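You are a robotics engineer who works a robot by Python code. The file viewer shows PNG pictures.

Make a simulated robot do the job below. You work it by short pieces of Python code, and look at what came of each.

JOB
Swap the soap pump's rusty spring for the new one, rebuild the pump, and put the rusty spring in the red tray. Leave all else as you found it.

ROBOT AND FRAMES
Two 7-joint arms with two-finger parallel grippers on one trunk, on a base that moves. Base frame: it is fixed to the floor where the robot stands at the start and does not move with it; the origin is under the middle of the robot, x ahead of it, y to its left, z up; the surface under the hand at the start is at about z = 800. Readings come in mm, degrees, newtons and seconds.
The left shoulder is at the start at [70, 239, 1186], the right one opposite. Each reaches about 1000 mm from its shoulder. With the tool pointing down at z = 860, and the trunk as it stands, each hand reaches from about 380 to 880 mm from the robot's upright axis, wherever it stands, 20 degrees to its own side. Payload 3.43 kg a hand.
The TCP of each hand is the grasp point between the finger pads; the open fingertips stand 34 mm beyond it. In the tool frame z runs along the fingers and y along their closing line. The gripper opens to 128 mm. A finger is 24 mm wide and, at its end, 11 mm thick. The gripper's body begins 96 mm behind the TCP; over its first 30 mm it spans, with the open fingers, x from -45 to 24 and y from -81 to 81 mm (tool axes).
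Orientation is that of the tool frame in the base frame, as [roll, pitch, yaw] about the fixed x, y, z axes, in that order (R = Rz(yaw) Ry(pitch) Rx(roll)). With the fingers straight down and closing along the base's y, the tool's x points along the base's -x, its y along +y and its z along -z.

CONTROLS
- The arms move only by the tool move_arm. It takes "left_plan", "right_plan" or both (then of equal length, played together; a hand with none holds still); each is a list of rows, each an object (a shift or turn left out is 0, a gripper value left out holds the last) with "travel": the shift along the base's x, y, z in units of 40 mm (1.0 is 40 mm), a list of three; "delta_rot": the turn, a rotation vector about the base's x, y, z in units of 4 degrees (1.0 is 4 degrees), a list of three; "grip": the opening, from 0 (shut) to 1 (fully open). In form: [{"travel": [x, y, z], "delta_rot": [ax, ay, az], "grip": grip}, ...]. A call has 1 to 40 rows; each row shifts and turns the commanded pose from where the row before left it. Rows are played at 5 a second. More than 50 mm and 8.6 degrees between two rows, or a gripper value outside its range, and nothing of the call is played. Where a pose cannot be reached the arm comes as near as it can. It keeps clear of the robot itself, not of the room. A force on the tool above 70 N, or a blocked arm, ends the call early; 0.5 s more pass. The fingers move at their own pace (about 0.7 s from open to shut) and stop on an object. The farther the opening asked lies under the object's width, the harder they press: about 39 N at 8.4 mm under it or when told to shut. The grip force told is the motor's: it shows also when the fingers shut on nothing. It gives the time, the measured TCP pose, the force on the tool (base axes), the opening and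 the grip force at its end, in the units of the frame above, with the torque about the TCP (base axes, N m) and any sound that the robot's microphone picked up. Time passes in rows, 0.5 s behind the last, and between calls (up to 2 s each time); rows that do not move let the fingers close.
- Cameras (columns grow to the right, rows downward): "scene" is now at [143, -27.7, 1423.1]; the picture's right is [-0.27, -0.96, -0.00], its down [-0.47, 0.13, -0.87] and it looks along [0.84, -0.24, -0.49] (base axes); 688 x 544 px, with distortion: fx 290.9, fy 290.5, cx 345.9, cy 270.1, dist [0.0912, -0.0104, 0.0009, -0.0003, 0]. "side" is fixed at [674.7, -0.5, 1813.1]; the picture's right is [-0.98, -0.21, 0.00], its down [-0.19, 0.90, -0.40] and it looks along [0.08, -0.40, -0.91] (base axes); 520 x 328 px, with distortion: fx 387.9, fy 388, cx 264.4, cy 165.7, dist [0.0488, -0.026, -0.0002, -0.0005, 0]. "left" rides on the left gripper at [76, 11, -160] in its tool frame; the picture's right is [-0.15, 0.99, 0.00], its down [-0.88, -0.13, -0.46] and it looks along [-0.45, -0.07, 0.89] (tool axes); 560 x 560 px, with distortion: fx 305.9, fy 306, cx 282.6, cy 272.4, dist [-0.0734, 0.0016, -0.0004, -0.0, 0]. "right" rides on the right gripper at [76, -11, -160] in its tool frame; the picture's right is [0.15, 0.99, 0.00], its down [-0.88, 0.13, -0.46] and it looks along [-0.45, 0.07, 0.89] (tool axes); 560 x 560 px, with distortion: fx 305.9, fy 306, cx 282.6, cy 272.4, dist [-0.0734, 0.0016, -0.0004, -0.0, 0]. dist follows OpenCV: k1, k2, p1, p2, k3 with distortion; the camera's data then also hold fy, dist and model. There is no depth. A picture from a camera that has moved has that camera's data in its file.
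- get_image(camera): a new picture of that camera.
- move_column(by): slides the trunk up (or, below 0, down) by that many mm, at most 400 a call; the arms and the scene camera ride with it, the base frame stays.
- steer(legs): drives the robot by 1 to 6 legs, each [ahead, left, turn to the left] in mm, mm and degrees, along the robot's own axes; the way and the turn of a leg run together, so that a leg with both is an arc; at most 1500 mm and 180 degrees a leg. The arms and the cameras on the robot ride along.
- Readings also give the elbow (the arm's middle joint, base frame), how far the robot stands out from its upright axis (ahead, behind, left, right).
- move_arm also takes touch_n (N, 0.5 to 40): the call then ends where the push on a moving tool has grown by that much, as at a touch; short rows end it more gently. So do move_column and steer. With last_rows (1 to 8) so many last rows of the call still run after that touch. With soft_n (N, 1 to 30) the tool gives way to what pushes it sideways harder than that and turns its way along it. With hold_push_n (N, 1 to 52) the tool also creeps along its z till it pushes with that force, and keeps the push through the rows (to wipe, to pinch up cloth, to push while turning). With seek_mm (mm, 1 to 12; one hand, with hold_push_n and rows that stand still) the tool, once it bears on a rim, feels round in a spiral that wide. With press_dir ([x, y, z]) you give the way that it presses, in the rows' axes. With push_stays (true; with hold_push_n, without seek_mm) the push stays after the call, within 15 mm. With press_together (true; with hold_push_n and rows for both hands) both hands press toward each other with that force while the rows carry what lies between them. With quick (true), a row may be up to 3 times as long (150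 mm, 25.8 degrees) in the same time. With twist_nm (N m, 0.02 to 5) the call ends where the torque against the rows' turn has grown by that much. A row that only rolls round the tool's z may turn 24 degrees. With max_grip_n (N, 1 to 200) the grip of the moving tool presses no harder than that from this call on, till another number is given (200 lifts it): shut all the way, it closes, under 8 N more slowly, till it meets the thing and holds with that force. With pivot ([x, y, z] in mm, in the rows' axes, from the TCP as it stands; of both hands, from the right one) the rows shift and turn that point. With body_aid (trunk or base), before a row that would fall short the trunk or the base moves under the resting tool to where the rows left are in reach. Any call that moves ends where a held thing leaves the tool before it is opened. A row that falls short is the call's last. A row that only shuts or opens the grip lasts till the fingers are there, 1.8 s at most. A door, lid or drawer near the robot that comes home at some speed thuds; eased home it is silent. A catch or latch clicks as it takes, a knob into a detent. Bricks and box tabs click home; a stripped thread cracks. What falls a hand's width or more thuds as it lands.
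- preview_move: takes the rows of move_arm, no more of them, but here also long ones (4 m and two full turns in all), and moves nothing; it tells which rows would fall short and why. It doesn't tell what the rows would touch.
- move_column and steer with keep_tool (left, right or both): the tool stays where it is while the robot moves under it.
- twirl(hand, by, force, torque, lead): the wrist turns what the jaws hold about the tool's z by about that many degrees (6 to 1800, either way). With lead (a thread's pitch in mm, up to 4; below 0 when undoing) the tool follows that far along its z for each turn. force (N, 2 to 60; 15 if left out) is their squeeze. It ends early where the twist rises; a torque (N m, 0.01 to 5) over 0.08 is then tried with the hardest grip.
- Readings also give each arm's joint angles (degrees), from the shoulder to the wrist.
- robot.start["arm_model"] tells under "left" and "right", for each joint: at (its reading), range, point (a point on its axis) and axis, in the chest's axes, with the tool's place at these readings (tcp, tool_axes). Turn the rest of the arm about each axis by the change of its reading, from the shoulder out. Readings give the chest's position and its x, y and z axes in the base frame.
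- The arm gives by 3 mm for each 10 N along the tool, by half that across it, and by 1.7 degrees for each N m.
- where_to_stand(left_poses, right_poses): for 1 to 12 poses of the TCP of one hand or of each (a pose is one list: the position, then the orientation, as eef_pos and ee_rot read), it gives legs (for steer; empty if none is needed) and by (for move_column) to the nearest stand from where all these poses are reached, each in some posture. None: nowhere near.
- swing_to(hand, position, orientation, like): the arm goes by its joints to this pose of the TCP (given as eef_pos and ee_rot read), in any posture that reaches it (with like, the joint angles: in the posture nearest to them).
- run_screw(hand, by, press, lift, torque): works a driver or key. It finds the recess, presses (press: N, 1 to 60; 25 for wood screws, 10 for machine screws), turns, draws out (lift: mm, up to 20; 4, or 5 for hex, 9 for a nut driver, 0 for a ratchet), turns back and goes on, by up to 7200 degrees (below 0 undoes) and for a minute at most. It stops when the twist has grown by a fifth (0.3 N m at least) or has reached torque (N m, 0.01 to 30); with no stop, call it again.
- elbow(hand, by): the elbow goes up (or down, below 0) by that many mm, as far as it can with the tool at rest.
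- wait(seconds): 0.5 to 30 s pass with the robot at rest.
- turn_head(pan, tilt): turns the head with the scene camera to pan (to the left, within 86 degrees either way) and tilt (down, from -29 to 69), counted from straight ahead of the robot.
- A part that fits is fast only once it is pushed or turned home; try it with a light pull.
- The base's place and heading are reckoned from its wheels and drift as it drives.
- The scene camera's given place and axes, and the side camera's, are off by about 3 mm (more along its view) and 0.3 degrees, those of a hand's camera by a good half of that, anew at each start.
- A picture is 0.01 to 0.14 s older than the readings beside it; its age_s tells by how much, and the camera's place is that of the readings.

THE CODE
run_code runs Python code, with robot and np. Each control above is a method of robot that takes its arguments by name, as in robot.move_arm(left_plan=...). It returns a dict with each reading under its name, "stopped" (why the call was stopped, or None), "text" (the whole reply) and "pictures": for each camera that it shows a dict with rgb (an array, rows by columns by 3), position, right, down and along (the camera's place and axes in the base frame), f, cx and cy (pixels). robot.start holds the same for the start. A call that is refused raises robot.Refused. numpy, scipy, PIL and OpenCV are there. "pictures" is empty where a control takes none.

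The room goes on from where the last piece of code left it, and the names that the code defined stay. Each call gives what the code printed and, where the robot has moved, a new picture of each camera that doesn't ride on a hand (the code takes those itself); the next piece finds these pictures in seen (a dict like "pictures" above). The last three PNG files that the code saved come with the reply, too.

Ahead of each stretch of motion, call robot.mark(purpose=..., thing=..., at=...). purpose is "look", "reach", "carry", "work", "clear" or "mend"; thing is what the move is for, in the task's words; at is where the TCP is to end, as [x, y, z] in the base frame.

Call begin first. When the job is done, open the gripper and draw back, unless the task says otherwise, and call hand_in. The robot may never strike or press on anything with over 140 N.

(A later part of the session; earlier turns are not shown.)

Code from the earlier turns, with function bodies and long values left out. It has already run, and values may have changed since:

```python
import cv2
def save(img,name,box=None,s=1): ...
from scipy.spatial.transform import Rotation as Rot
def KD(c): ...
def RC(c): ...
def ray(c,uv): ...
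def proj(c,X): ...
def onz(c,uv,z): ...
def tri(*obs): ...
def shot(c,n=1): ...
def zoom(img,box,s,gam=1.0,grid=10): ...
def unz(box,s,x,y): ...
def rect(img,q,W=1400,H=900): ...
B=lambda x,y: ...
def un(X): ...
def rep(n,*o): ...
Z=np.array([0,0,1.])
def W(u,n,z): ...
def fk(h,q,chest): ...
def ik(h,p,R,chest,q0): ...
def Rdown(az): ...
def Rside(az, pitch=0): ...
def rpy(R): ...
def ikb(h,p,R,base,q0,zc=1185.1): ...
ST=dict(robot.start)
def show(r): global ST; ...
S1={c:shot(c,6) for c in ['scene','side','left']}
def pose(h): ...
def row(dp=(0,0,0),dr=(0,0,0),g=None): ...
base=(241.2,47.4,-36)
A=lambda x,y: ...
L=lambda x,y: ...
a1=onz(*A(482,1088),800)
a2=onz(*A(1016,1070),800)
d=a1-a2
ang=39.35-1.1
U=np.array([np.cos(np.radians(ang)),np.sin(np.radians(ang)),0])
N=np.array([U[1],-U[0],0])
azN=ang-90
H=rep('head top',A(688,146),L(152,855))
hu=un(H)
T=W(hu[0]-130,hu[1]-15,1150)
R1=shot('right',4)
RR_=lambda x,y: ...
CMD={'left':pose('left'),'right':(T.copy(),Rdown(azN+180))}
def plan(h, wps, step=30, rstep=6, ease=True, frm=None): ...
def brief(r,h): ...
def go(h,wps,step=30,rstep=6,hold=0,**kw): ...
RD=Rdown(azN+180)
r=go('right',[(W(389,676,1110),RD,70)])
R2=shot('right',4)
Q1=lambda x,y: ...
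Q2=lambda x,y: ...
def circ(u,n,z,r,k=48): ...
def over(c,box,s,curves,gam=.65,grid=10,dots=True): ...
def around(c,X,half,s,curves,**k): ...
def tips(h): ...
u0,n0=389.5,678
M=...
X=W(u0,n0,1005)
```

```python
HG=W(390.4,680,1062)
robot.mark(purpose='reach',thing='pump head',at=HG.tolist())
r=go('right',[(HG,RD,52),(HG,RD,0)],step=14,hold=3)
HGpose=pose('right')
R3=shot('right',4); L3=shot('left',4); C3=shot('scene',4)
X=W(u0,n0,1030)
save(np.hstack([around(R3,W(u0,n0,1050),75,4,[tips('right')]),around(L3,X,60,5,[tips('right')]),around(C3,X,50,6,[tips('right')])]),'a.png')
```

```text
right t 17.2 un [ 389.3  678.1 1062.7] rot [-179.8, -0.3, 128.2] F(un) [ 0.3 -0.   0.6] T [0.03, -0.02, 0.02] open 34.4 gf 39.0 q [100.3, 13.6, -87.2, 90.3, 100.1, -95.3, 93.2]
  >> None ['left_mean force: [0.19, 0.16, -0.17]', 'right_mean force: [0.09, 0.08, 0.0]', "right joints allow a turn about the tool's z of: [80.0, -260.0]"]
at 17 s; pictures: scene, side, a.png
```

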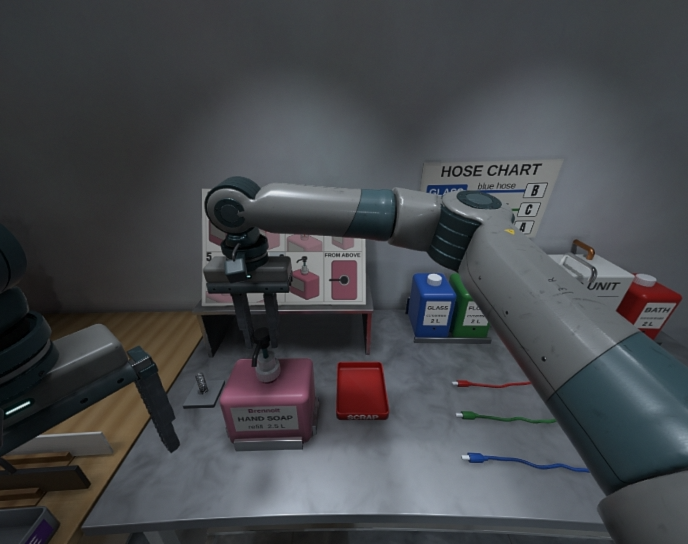

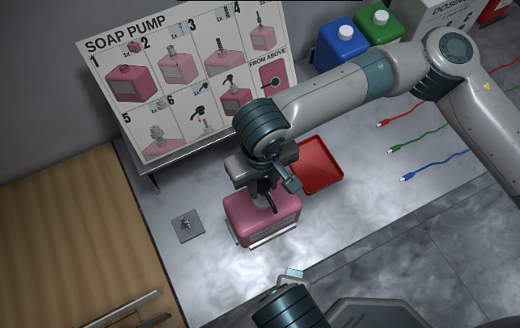

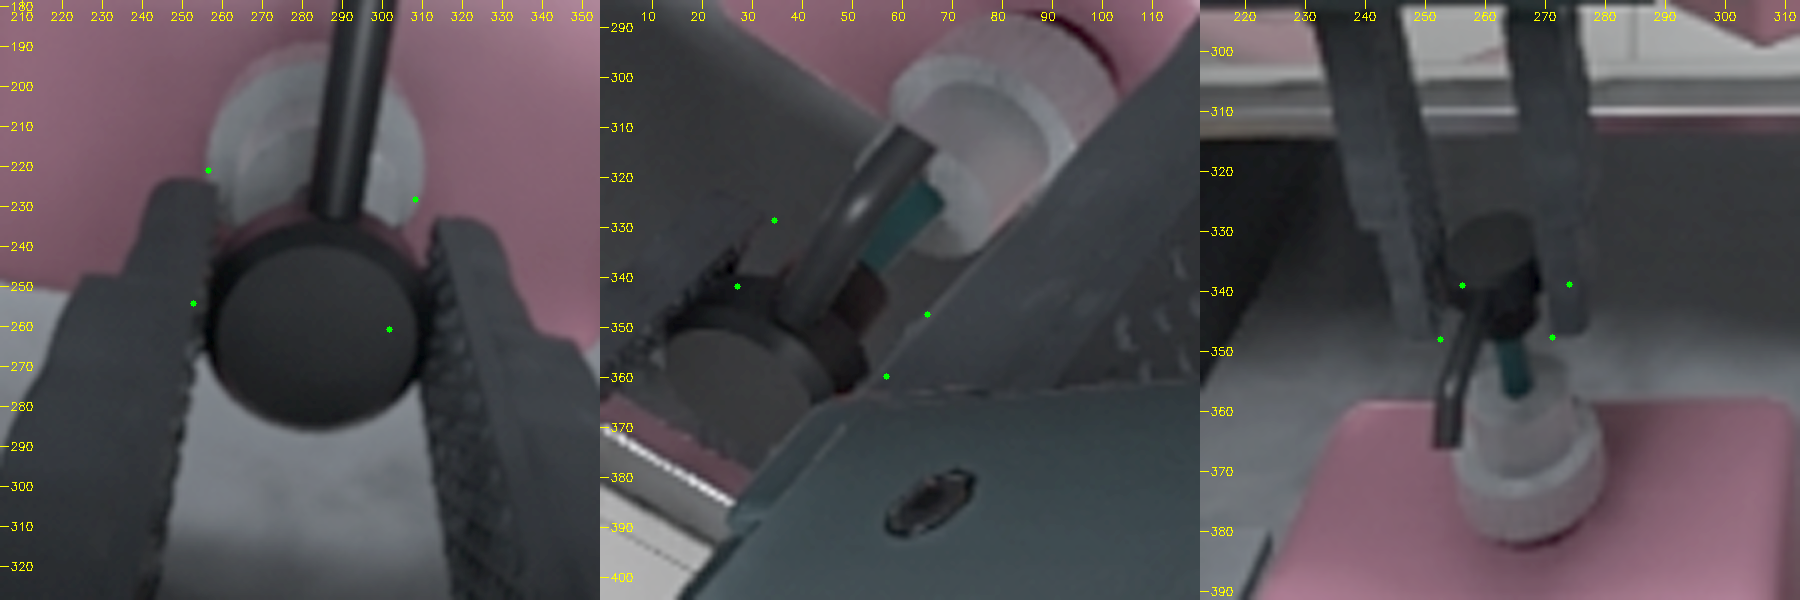

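```python
robot.mark(purpose='work',thing='pump head',at=(HG+35*Z).tolist())
r=go('right',[(HG+16*Z,RD,None,2.5),(HG+35*Z,RD,None,5)],touch_n=30)
R4=shot('right',4); L4=shot('left',4); C4=shot('scene',4)
save(np.hstack([around(R4,W(u0,n0,1050),75,4,[]),around(L4,X,60,5,[]),around(C4,X,50,6,[])]),'a.png')
```

```text
right t 20.4 un [ 391.   679.4 1095.8] rot [-179.9, -0.3, 128.2] F(un) [-0.2  0.1 -1.1] T [0.02, 0.02, 0.0] open 34.4 gf 39.2 q [102.7, 13.2, -85.4, 88.4, 102.2, -97.9, 92.3]
  >> None ["right joints allow a turn about the tool's z of: [80.0, -260.0]", 'heard: pop']
at 20 s; pictures: scene, side, a.png
```

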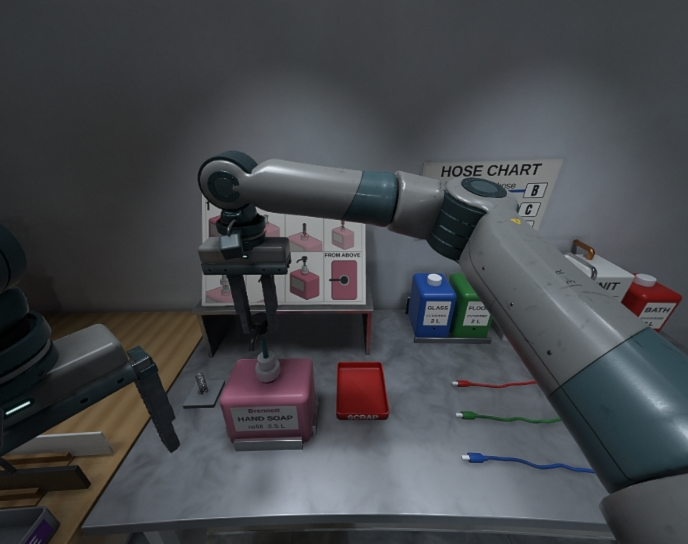

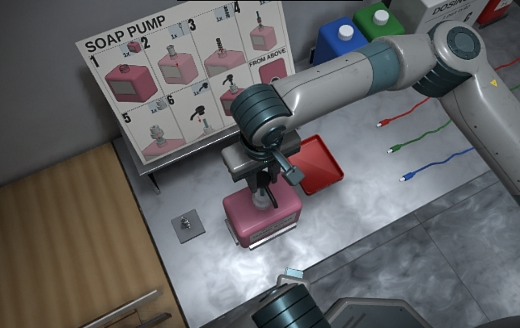

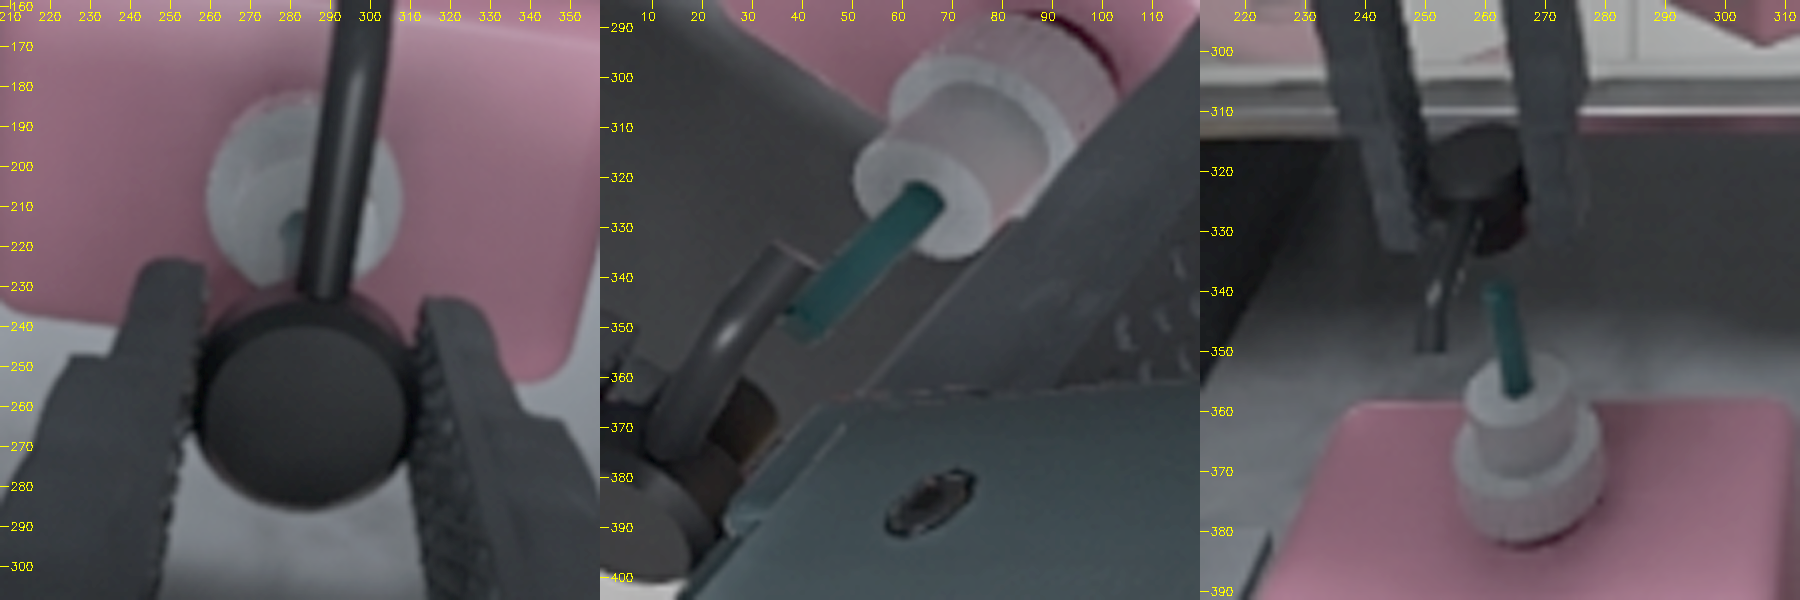

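```python
def camat(h,p,R,ref,refpose):
    p0,R0=refpose; D=R@R0.T; c=dict(ref)
    c['position']=p+D@(ref['position']-p0)
    for k in ('right','down','along'): c[k]=D@ref[k]
    return c
RP4=pose('right')
for yaw,roll,tc in [(10,55,(190,555,955)),(15,55,(190,565,955)),(15,60,(190,565,965))]:
    Rp=Rot.from_rotvec(-Z*yaw,degrees=True).as_matrix()@Rot.from_rotvec(N*roll,degrees=True).as_matrix()@RD
    p=W(*tc); c=camat('right',p,Rp,R4,RP4)
    print(un(100*Rp[:,2]),'cam',un(c['position']),proj(c,[W(390,679,z) for z in (950,1000,1050,1100)]).round().tolist(),proj(c,W(500,590,830)).round())
    print(ikb('right',p,Rp,base,ST['right_joint angles']),'scene px',proj(C4,[p+Rp@np.array(x) for x in [(0,0,34),(-45,81,-96),(-45,-81,-96)]]).round().tolist(),[un(p+Rp@np.array(x)) for x in [(0,0,34),(-45,81,-96),(-45,-81,-96)]])
```

```text
[ 80.7  14.2 -57.4] cam [  67.7  456.5 1036.3] [[368.0, 276.0], [407.0, 292.0], [449.0, 309.0], [495.0, 328.0]] [335. 167.]
(array([ 60.,  72., -78., 144.,  63., -32., 101.]), np.float64(9.6), array([-336.1,  487.8, 1113. ])) scene px [[355.0, 435.0], [397.0, 358.0], [446.0, 423.0]] [array([217.4, 559.8, 935.5]), array([ 150.5,  593.7, 1076.4]), array([ 59. , 577.6, 943.7])]
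[ 79.1  21.2 -57.4] cam [  76.7  456.2 1036.3] [[376.0, 255.0], [416.0, 270.0], [460.0, 286.0], [508.0, 304.0]] [339. 142.]
(array([ 55.,  72., -73., 144.,  58., -35., 108.]), np.float64(13.3), array([-334.2,  487.3, 1100. ])) scene px [[355.0, 428.0], [399.0, 355.0], [448.0, 424.0]] [array([216.9, 572.2, 935.5]), array([ 147.3,  600.1, 1076.4]), array([ 57.5, 576.1, 943.7])]
[ 83.7  22.4 -50. ] cam [  70.4  454.5 1034. ] [[354.0, 247.0], [392.0, 260.0], [434.0, 274.0], [479.0, 290.0]] [314. 137.]
(array([ 52.,  73., -71., 144.,  55., -28., 108.]), np.float64(12.8), array([-343.3,  473.2, 1101. ])) scene px [[354.0, 423.0], [406.0, 353.0], [447.0, 424.0]] [array([218.4, 572.6, 948. ]), array([ 137.2,  597.4, 1083.1]), array([ 58.9, 576.5, 942.9])]
at 20 s; pictures: none, as the robot has not moved
```

```python
RPARK=Rot.from_rotvec(-Z*12,degrees=True).as_matrix()@Rot.from_rotvec(N*55,degrees=True).as_matrix()@RD
PPARK=W(185,588,935)
from scipy.spatial.transform import Slerp
def curve(h,ctrl,Q,n,g=None,rot=None,r0=0.,r1=1.,frm=None):
    # smooth Bezier path from the commanded pose; rot: explicit rotation vector (deg)
    from math import comb
    p,R=frm if frm else CMD[h]; C=np.array([p]+list(ctrl)); m=len(C)-1
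    dr=Rot.from_matrix(Q@R.T).as_rotvec(degrees=True) if rot is None else np.array(rot,float)
    t=np.linspace(0,1,n+1); s=.35*t+.65*(3*t**2-2*t**3)
    pts=np.array([sum(comb(m,i)*x**i*(1-x)**(m-i)*C[i] for i in range(m+1)) for x in s])
    a=np.clip((t-r0)/(r1-r0),0,1); a=.6*a+.4*(3*a**2-2*a**3)
    return [row(pts[i+1]-pts[i],dr*(a[i+1]-a[i]),None if g is None else g/128) for i in range(n)],(C[-1].copy(),Q),pts
rr,re,pts=curve('right',[W(290,660,1110),W(190,600,1060),PPARK],RPARK,14)
CMD['left']=pose('left')
RL=Rdown(95)
lr,le,_=curve('left',[W(470,600,1112),W(389.5,678,1100)],RL,14,g=75)
rr2=rr+[row()]*6; lr2=[row()]*6+lr
print(robot.preview_move(left_plan=lr2,right_plan=rr2)['text'])
```

```text
every row is in reach
at 20 s; pictures: scene, side
```

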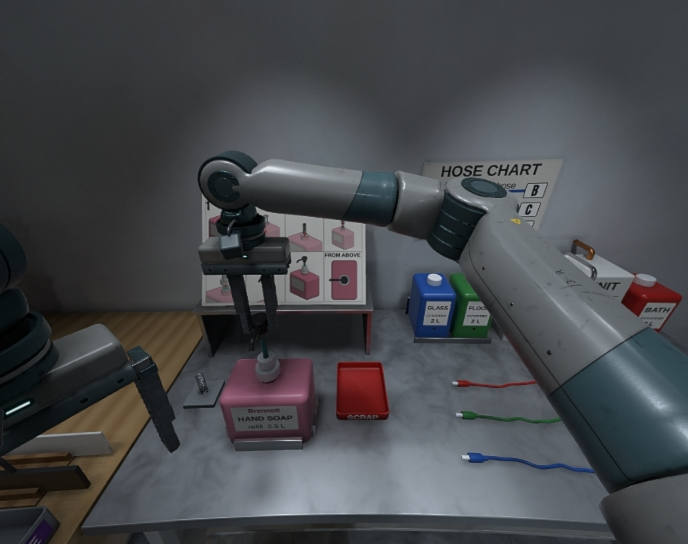

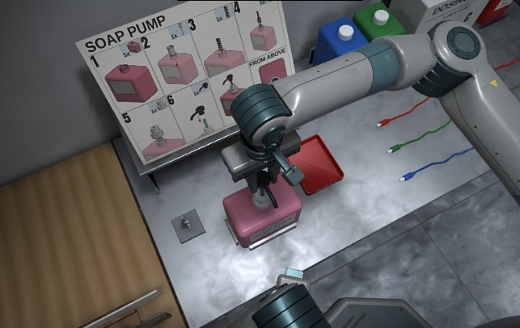

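```python
robot.mark(purpose='reach',thing='pump collar',at=W(389.5,678,990).tolist())
r=robot.move_arm(left_plan=lr2,right_plan=rr2); brief(r,['left','right']); CMD['left']=le; CMD['right']=re
R5=shot('right',4); L5=shot('left',4); C5=shot('scene',4)
def model(u0,n0): return [circ(u0,n0,1040,4.2,16),circ(u0,n0,996,15),circ(u0,n0,970,22.5),circ(u0,n0,950,22.5)]
M=model(389.5,679); X=W(389.5,679,1000)
save(np.hstack([R5['rgb'],L5['rgb']]),'a.png')
save(np.hstack([around(R5,X,60,6,M+[tips('left')]),around(L5,W(389.5,679,1040),72,5,M+[tips('left')])]),'b.png')
```

```text
left t 26.0 un [ 388.9  676.8 1101.8] rot [-179.9, -0.3, 95.1] F(un) [ 0.1 -0.1  0.3] T [-0.03, 0.02, -0.03] open 75.1 gf 0.0 q [100.0, 15.7, -80.7, 90.8, -79.9, 101.8, -152.0]
right t 26.0 un [185.1 588.4 934.2] rot [125.0, -0.3, 116.5] F(un) [-0.2  0.5 -0.5] T [0.0, -0.03, -0.02] open 34.4 gf 39.5 q [59.6, 71.7, -79.7, 141.6, 57.8, -31.6, 104.4]
  >> None ["left joints allow a turn about the tool's z of: [20.0, -360.0]", "right joints allow a turn about the tool's z of: [70.0, -340.0]"]
at 26 s; pictures: scene, side, a.png, b.png
```

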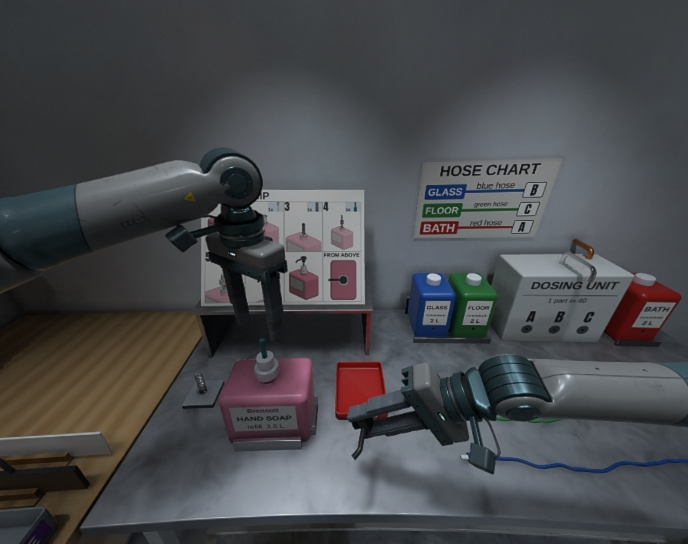

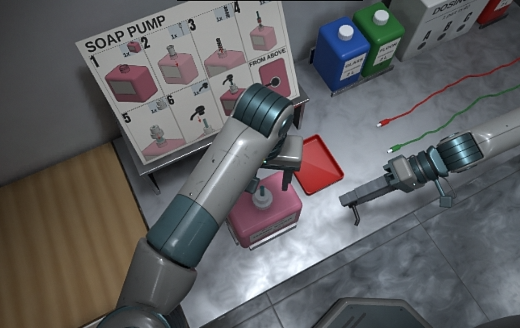

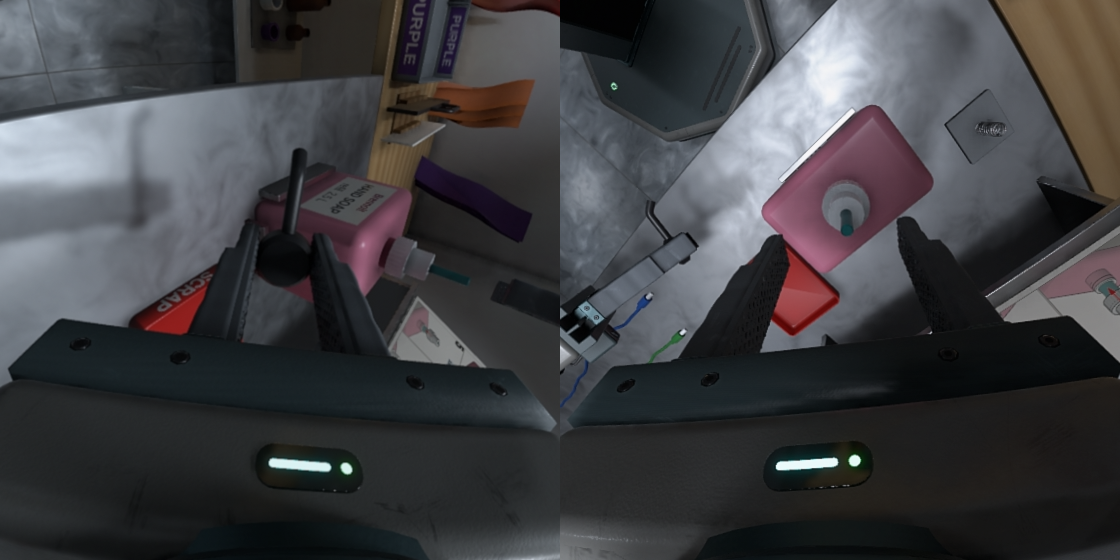

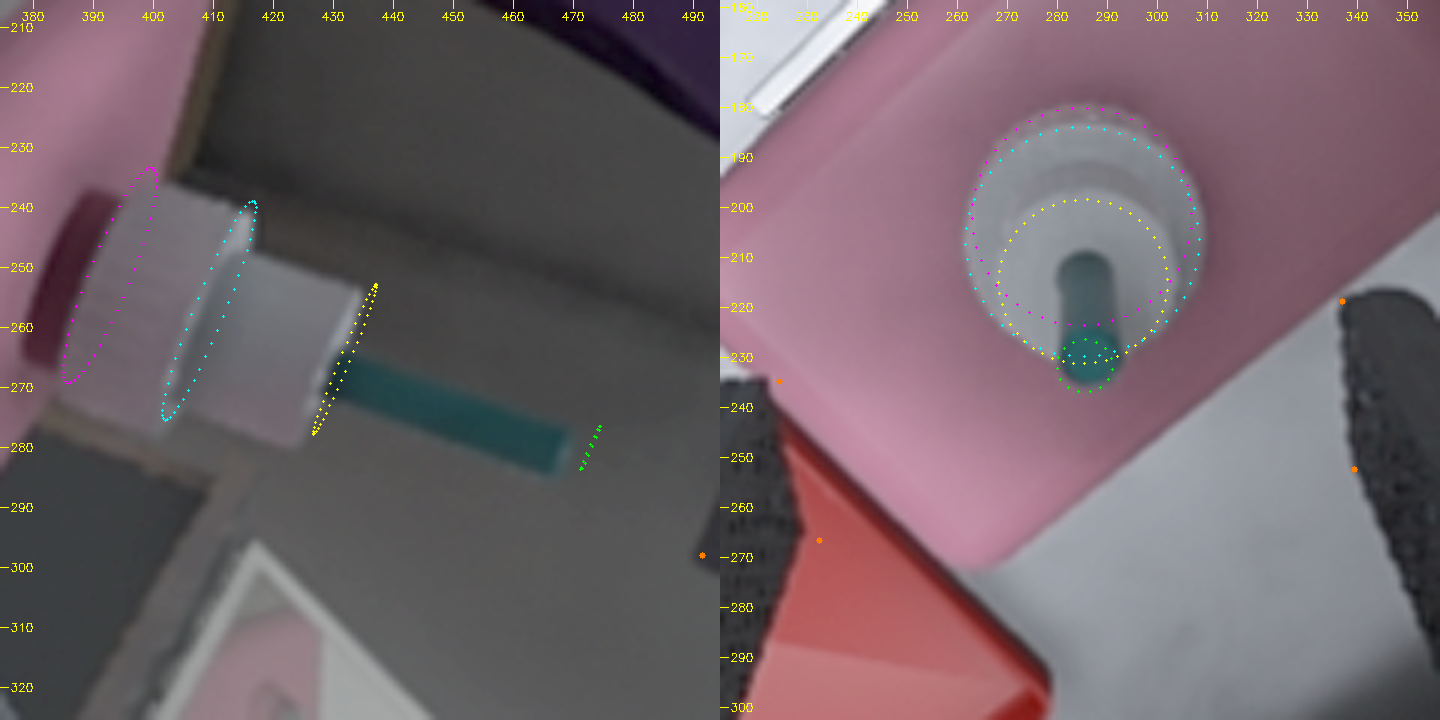

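```python
LP5=pose('left')
save(np.hstack([zoom(L5['rgb'],(470,240,560,330),8,.6),zoom(L5['rgb'],(380,80,470,170),8,.6)]),'b.png')
CG=W(390.2,679.6,986)
r=go('left',[(CG,RL,64),(CG,RL,0)],step=22,hold=3)
CGpose=pose('left')
def look(name='a.png',n=4,curves=[],zc=1000,half=60):
    global RS,LS
    RS=shot('right',n); LS=shot('left',n)
    a=np.rot90(around(RS,W(390,680,zc),half,720//(2*half),curves,grid=0,gam=.55))
    b=over(LS,(212,170,356,314),5,curves)
    save(np.hstack([a,b]),name); return RS,LS
R6,L6=look()
```

```text
left t 28.8 un [390.2 679.  987.5] rot [179.7, 0.1, 95.2] F(un) [1.5 2.5 0.2] T [0.14, -0.21, 0.0] open 45.9 gf 39.3 q [91.7, 17.1, -86.4, 95.2, -88.5, 93.9, -150.7]
  >> None ['left_mean force: [2.02, -1.02, 0.09]', 'right_mean force: [0.1, 0.14, -0.09]', "left joints allow a turn about the tool's z of: [20.0, -320.0]"]
at 29 s; pictures: scene, side, b.png, a.png
```

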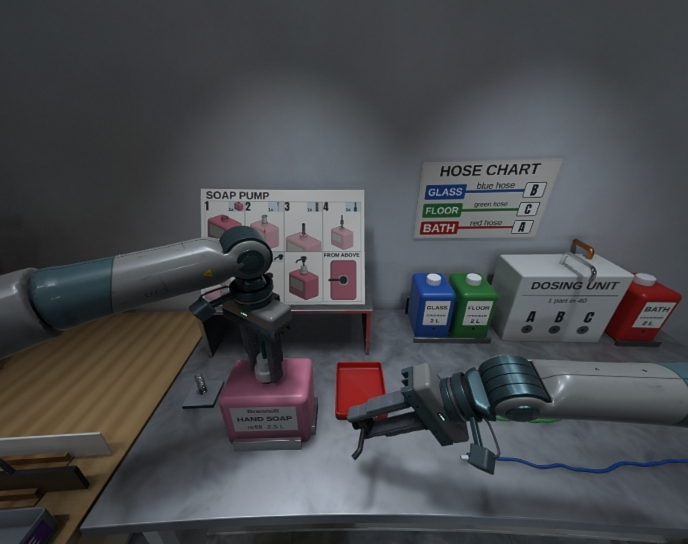

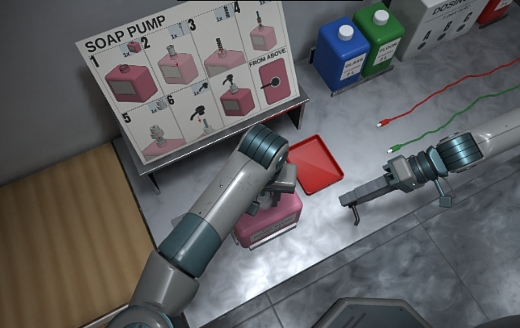

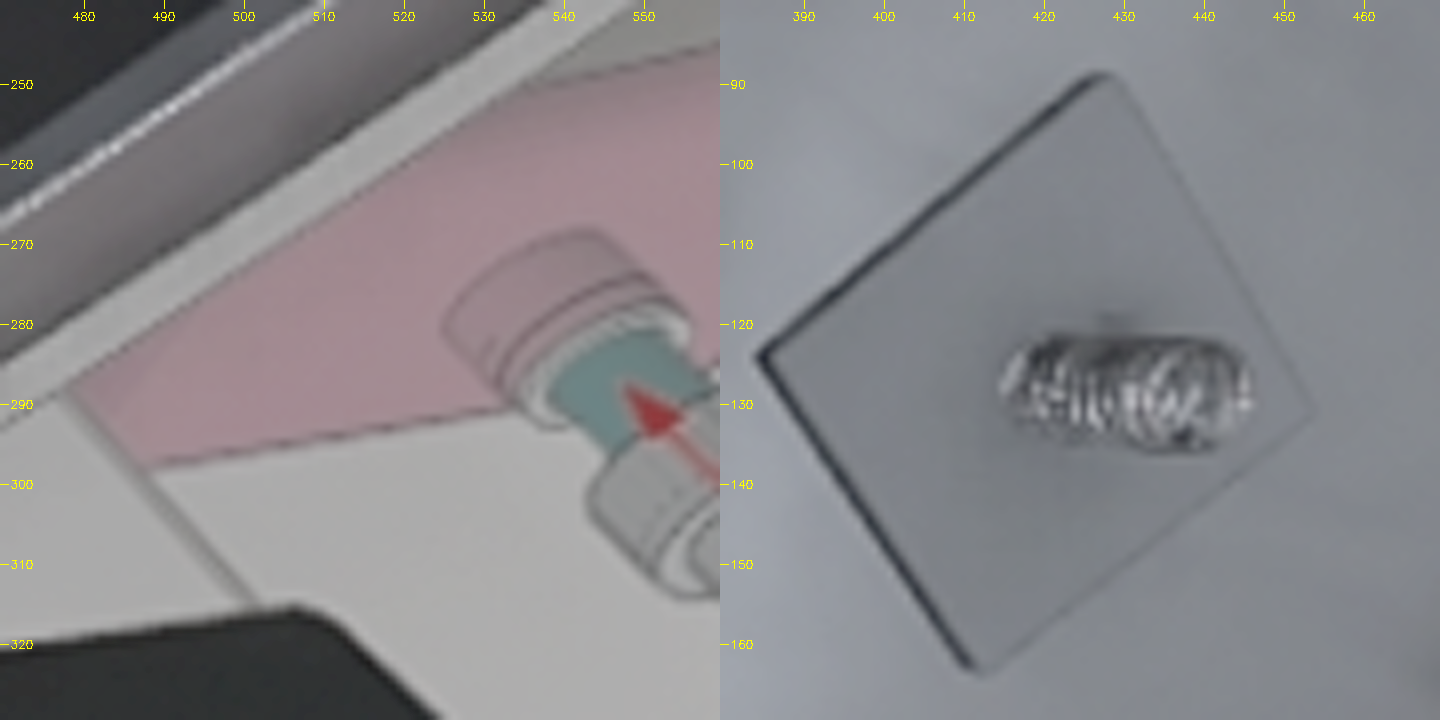

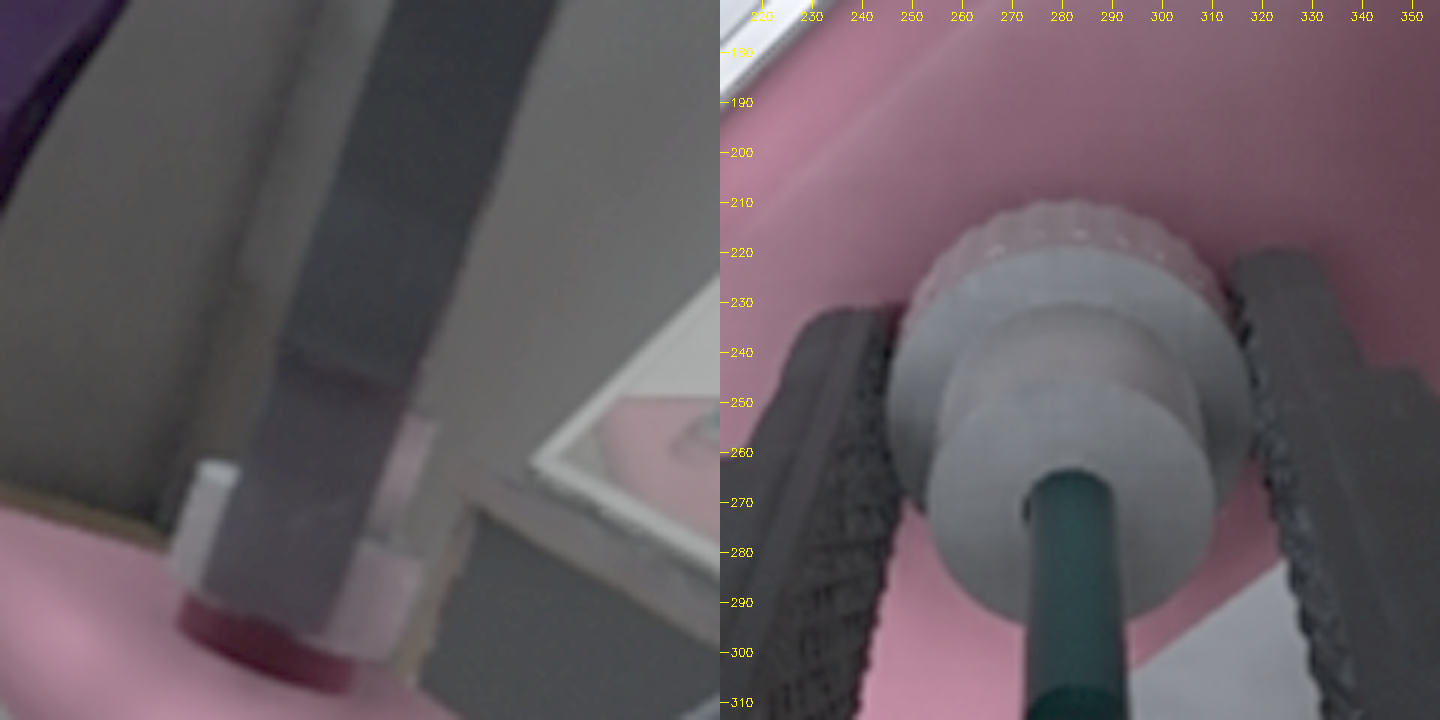

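```python
def turn(h,deg,dz=0,dxy=(0,0,0),per=15,first=(),hold=0,**kw):
    st=list(first); rem=abs(deg)-sum(st); n=max(1,int(np.ceil(rem/per))); st+= [rem/n]*n
    d=np.array(dxy,float)+dz*Z
    rows=[row(d*x/abs(deg),Z*x*np.sign(deg)) for x in st]+[row()]*hold
    r=robot.move_arm(**{h+'_plan':rows},**kw); brief(r,h)
    p,R=CMD[h]
    CMD[h]=(p+d,Rot.from_rotvec(Z*deg,degrees=True).as_matrix()@R) if not r['stopped'] else pose(h)
    return r
robot.mark(purpose='work',thing='pump collar',at=(CG+3*Z).tolist())
r=turn('left',100,dz=2,dxy=(0.4,-0.1,0),per=12,first=(4,6,8),hold=3,twist_nm=1.5)
R7,L7=look()
```

```text
left t 31.6 un [388.6 679.3 988.4] rot [179.8, 0.1, -164.9] F(un) [-4.2  6.6 -2.6] T [0.1, 0.02, -0.01] open 45.9 gf 39.2 q [92.8, 16.8, -87.6, 94.8, -87.3, 93.1, -50.8]
  >> None ['left_mean force: [0.4, -6.92, -1.51]', 'right_mean force: [-0.16, -0.02, -0.45]', "left joints allow a turn about the tool's z of: [120.0, -220.0]"]
at 32 s; pictures: scene, side, a.png
```

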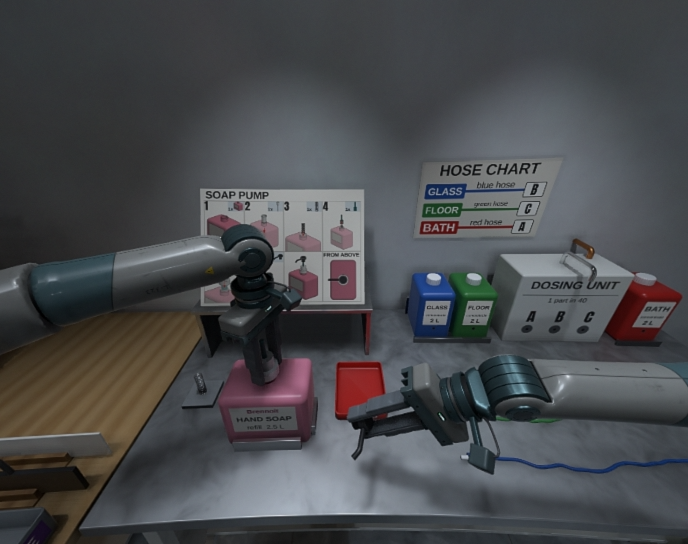

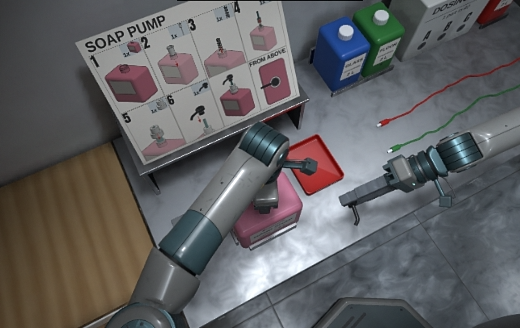

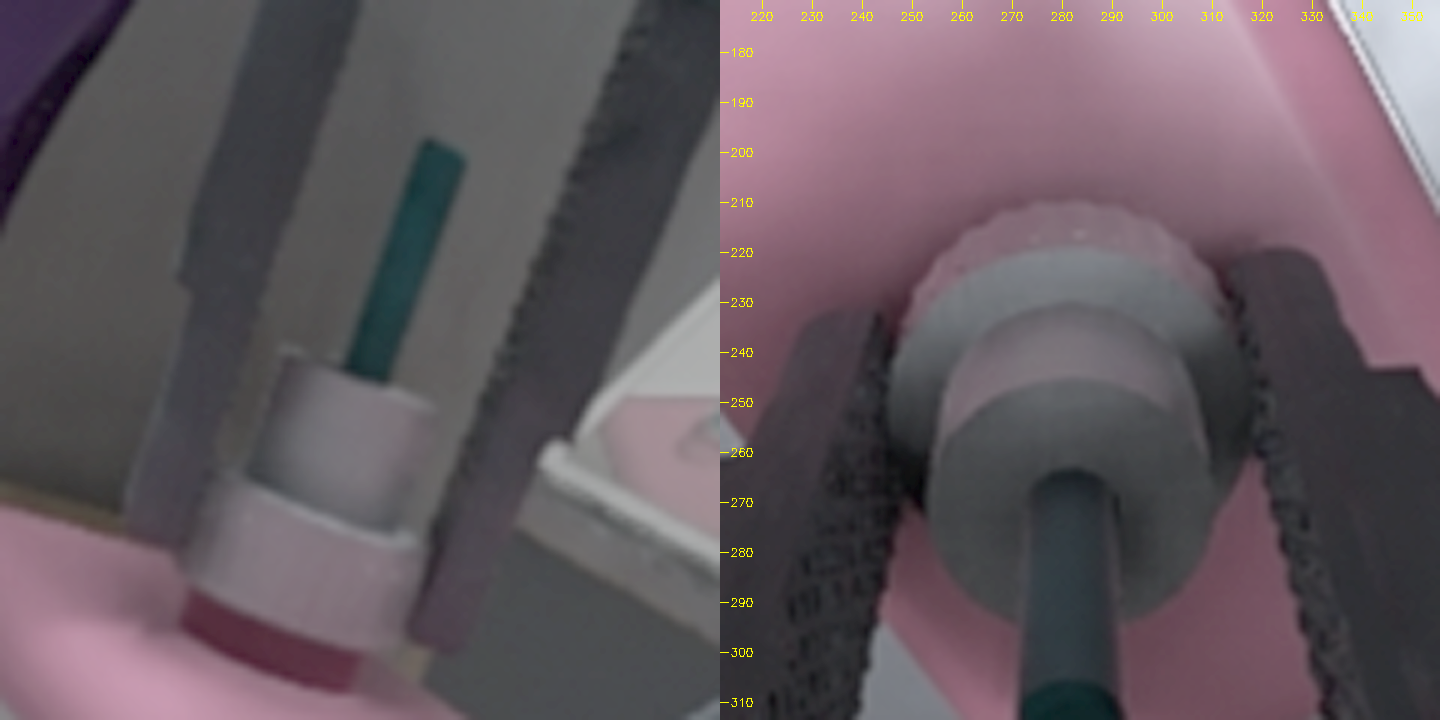

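```python
xt=pose('left')[1][:,0]
r=turn('left',212,dz=3.0,dxy=(0,-1.3,0),per=18,first=(10,),hold=3,twist_nm=1.0,pivot=(-1.5*xt).tolist())
R8,L8=look()
```

```text
left t 34.8 un [391.7 678.9 989. ] rot [179.6, 0.0, 47.1] F(un) [ 1.6  1.7 -3.4] T [-0.16, -0.14, -0.02] open 45.9 gf 38.8 q [96.4, 17.3, -92.5, 95.1, -84.6, 88.7, 160.6]
  >> None ['left_mean force: [1.02, -0.69, -1.92]', 'right_mean force: [-0.03, 0.05, -0.21]', "left joints allow a turn about the tool's z of: [330.0, -10.0]"]
at 35 s; pictures: scene, side, a.png
```

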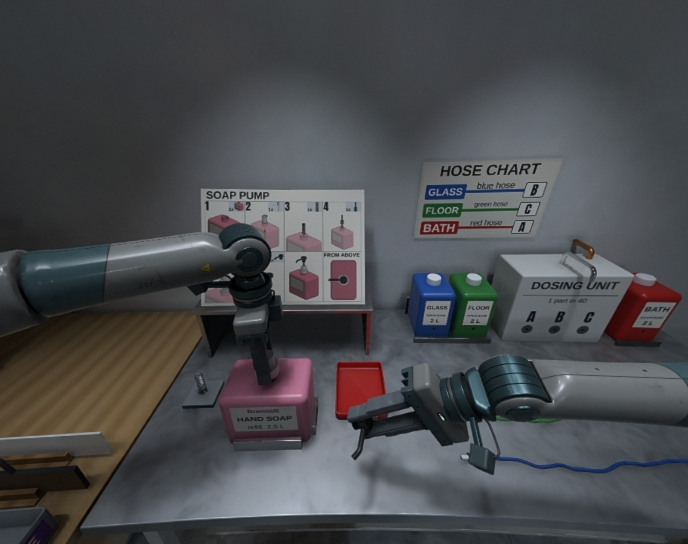

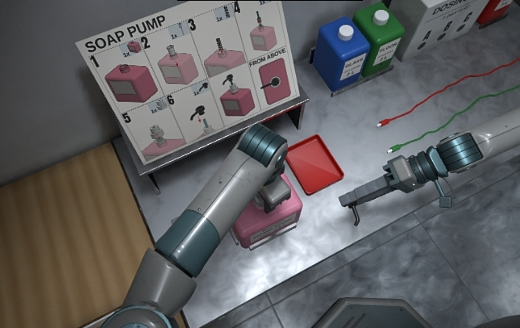

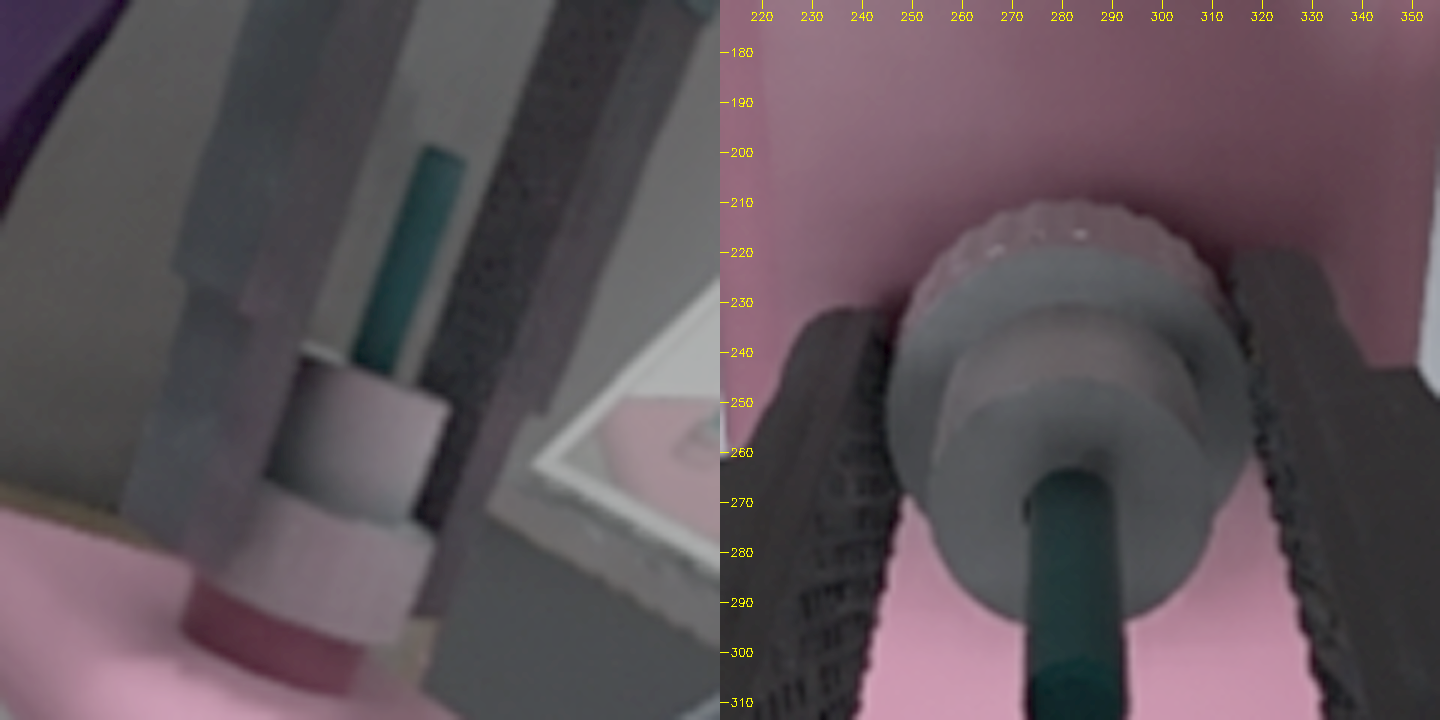

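```python
p,R=CMD['left']; CMD['left']=(p-1.5*xt+1.5*R[:,0],R); print('cmd',un(CMD['left'][0]))
AX=(390.1,680.1)
def regrip(deg,to,op=58):
    p,R=CMD['left']; n=int(np.ceil(abs(deg)/23.5))
    rows=[row(g=op/128),row(to-p)]+[row((0,0,0),Z*deg/n)]*n+[row(),row(g=0),row(),row()]
    r=robot.move_arm(left_plan=rows); brief(r,'left')
    CMD['left']=(to,Rot.from_rotvec(Z*deg,degrees=True).as_matrix()@R) if not r['stopped'] else pose('left')
    return r
r=regrip(-318,W(*AX,989))
R9,L9=look('b.png')
if not r['stopped']:
    r=turn('left',190,dz=4.0,per=18,first=(10,),hold=3,twist_nm=1.0)
    R10,L10=look()
```

```text
cmd [392.5 681.3 991. ]
left t 39.8 un [389.9 678.1 989.2] rot [179.8, 0.0, 89.1] F(un) [ 1.7  3.2 -0.2] T [-0.05, -0.06, 0.02] open 45.3 gf 39.0 q [91.2, 17.0, -85.5, 95.1, -88.8, 94.7, -156.8]
  >> None ['left_mean force: [1.65, -0.33, 0.14]', 'right_mean force: [0.24, 0.17, 0.1]', "left joints allow a turn about the tool's z of: [10.0, -330.0]"]
left t 42.7 un [389.3 680.4 990.6] rot [179.9, -0.1, -80.9] F(un) [-2.4  8.3 -5.1] T [-0.21, 0.12, -0.04] open 45.3 gf 38.7 q [93.4, 17.1, -88.3, 94.8, -86.7, 92.1, 32.9]
  >> None ['left_mean force: [3.72, -8.24, -5.28]', 'right_mean force: [0.08, -0.33, -0.4]', "left joints allow a turn about the tool's z of: [200.0, -140.0]"]
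at 43 s; pictures: scene, side, b.png, a.png
```

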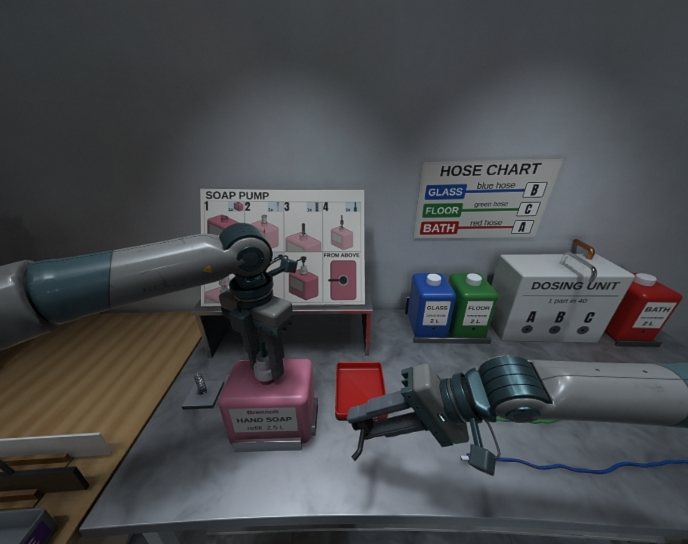

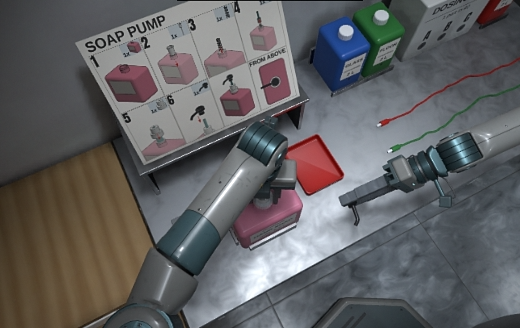

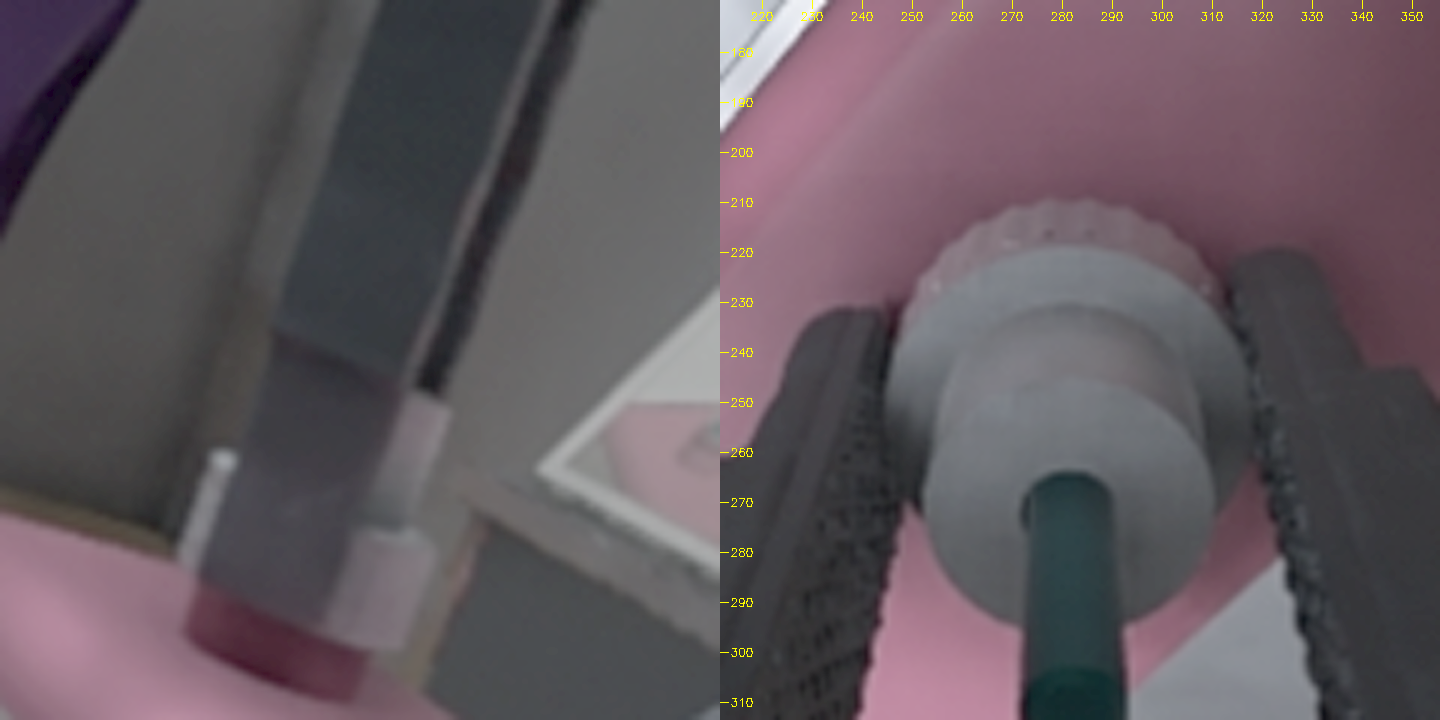

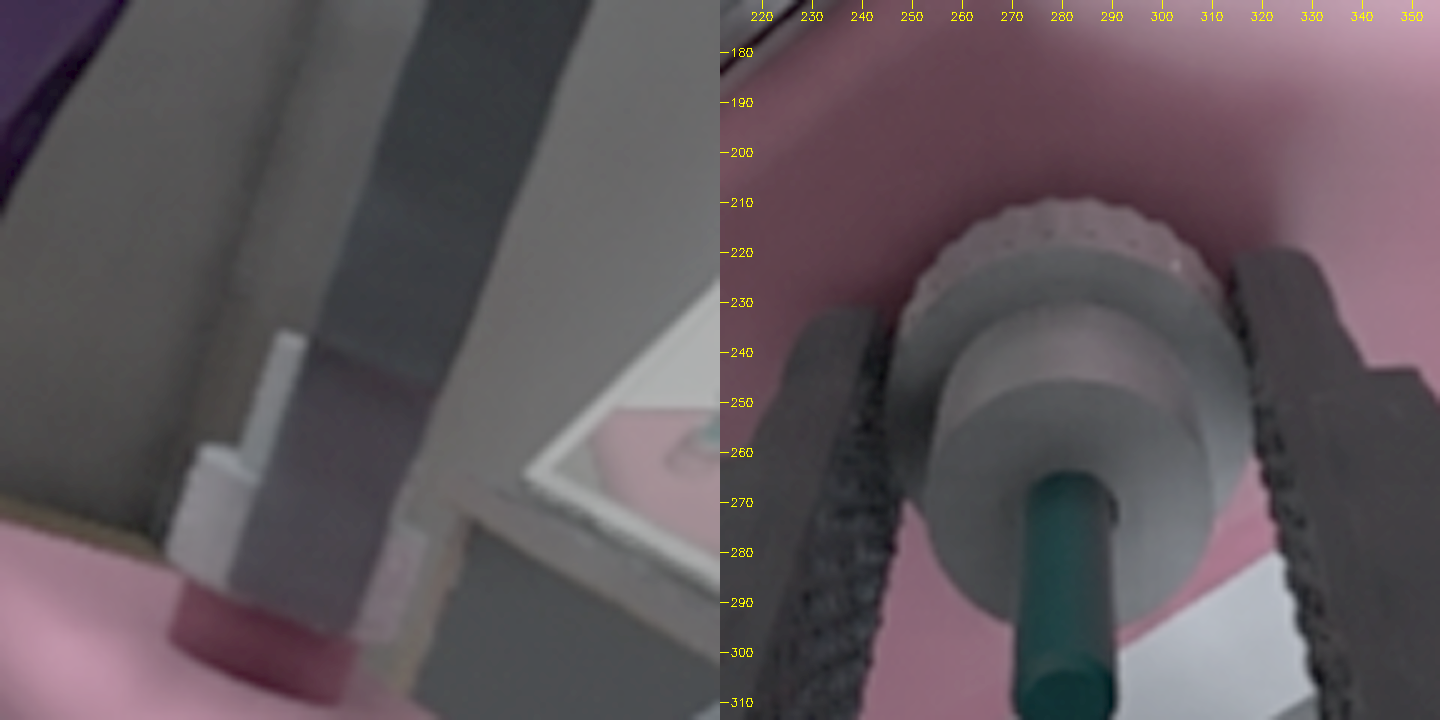

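```python
def turnp(deg,ex,**kw):
    xt=CMD['left'][1][:,0].copy()
    r=turn('left',deg,pivot=(ex*xt).tolist(),**kw)
    if not r['stopped']:
        p,R=CMD['left']; CMD['left']=(p+ex*xt-ex*R[:,0],R)
    print('cmd',un(CMD['left'][0])); return r
r=turnp(131,-1.6,dz=1.0,dxy=2.0*N-0.6*U,per=18,first=(10,),hold=3,twist_nm=1.0)
R11,L11=look()
```

```text
left t 45.0 un [390.8 678.1 994.4] rot [-179.7, 0.1, 50.3] F(un) [-0.8 -0.3  1. ] T [0.01, -0.02, 0.01] open 45.3 gf 39.0 q [96.7, 17.2, -92.3, 94.5, -83.5, 89.1, 163.3]
  >> None ['left_mean force: [-0.11, -0.55, -0.5]', 'right_mean force: [-0.14, -0.02, -0.11]', "left joints allow a turn about the tool's z of: [330.0, -10.0]"]
cmd [391.8 680.4 994. ]
at 45 s; pictures: scene, side, a.png
```

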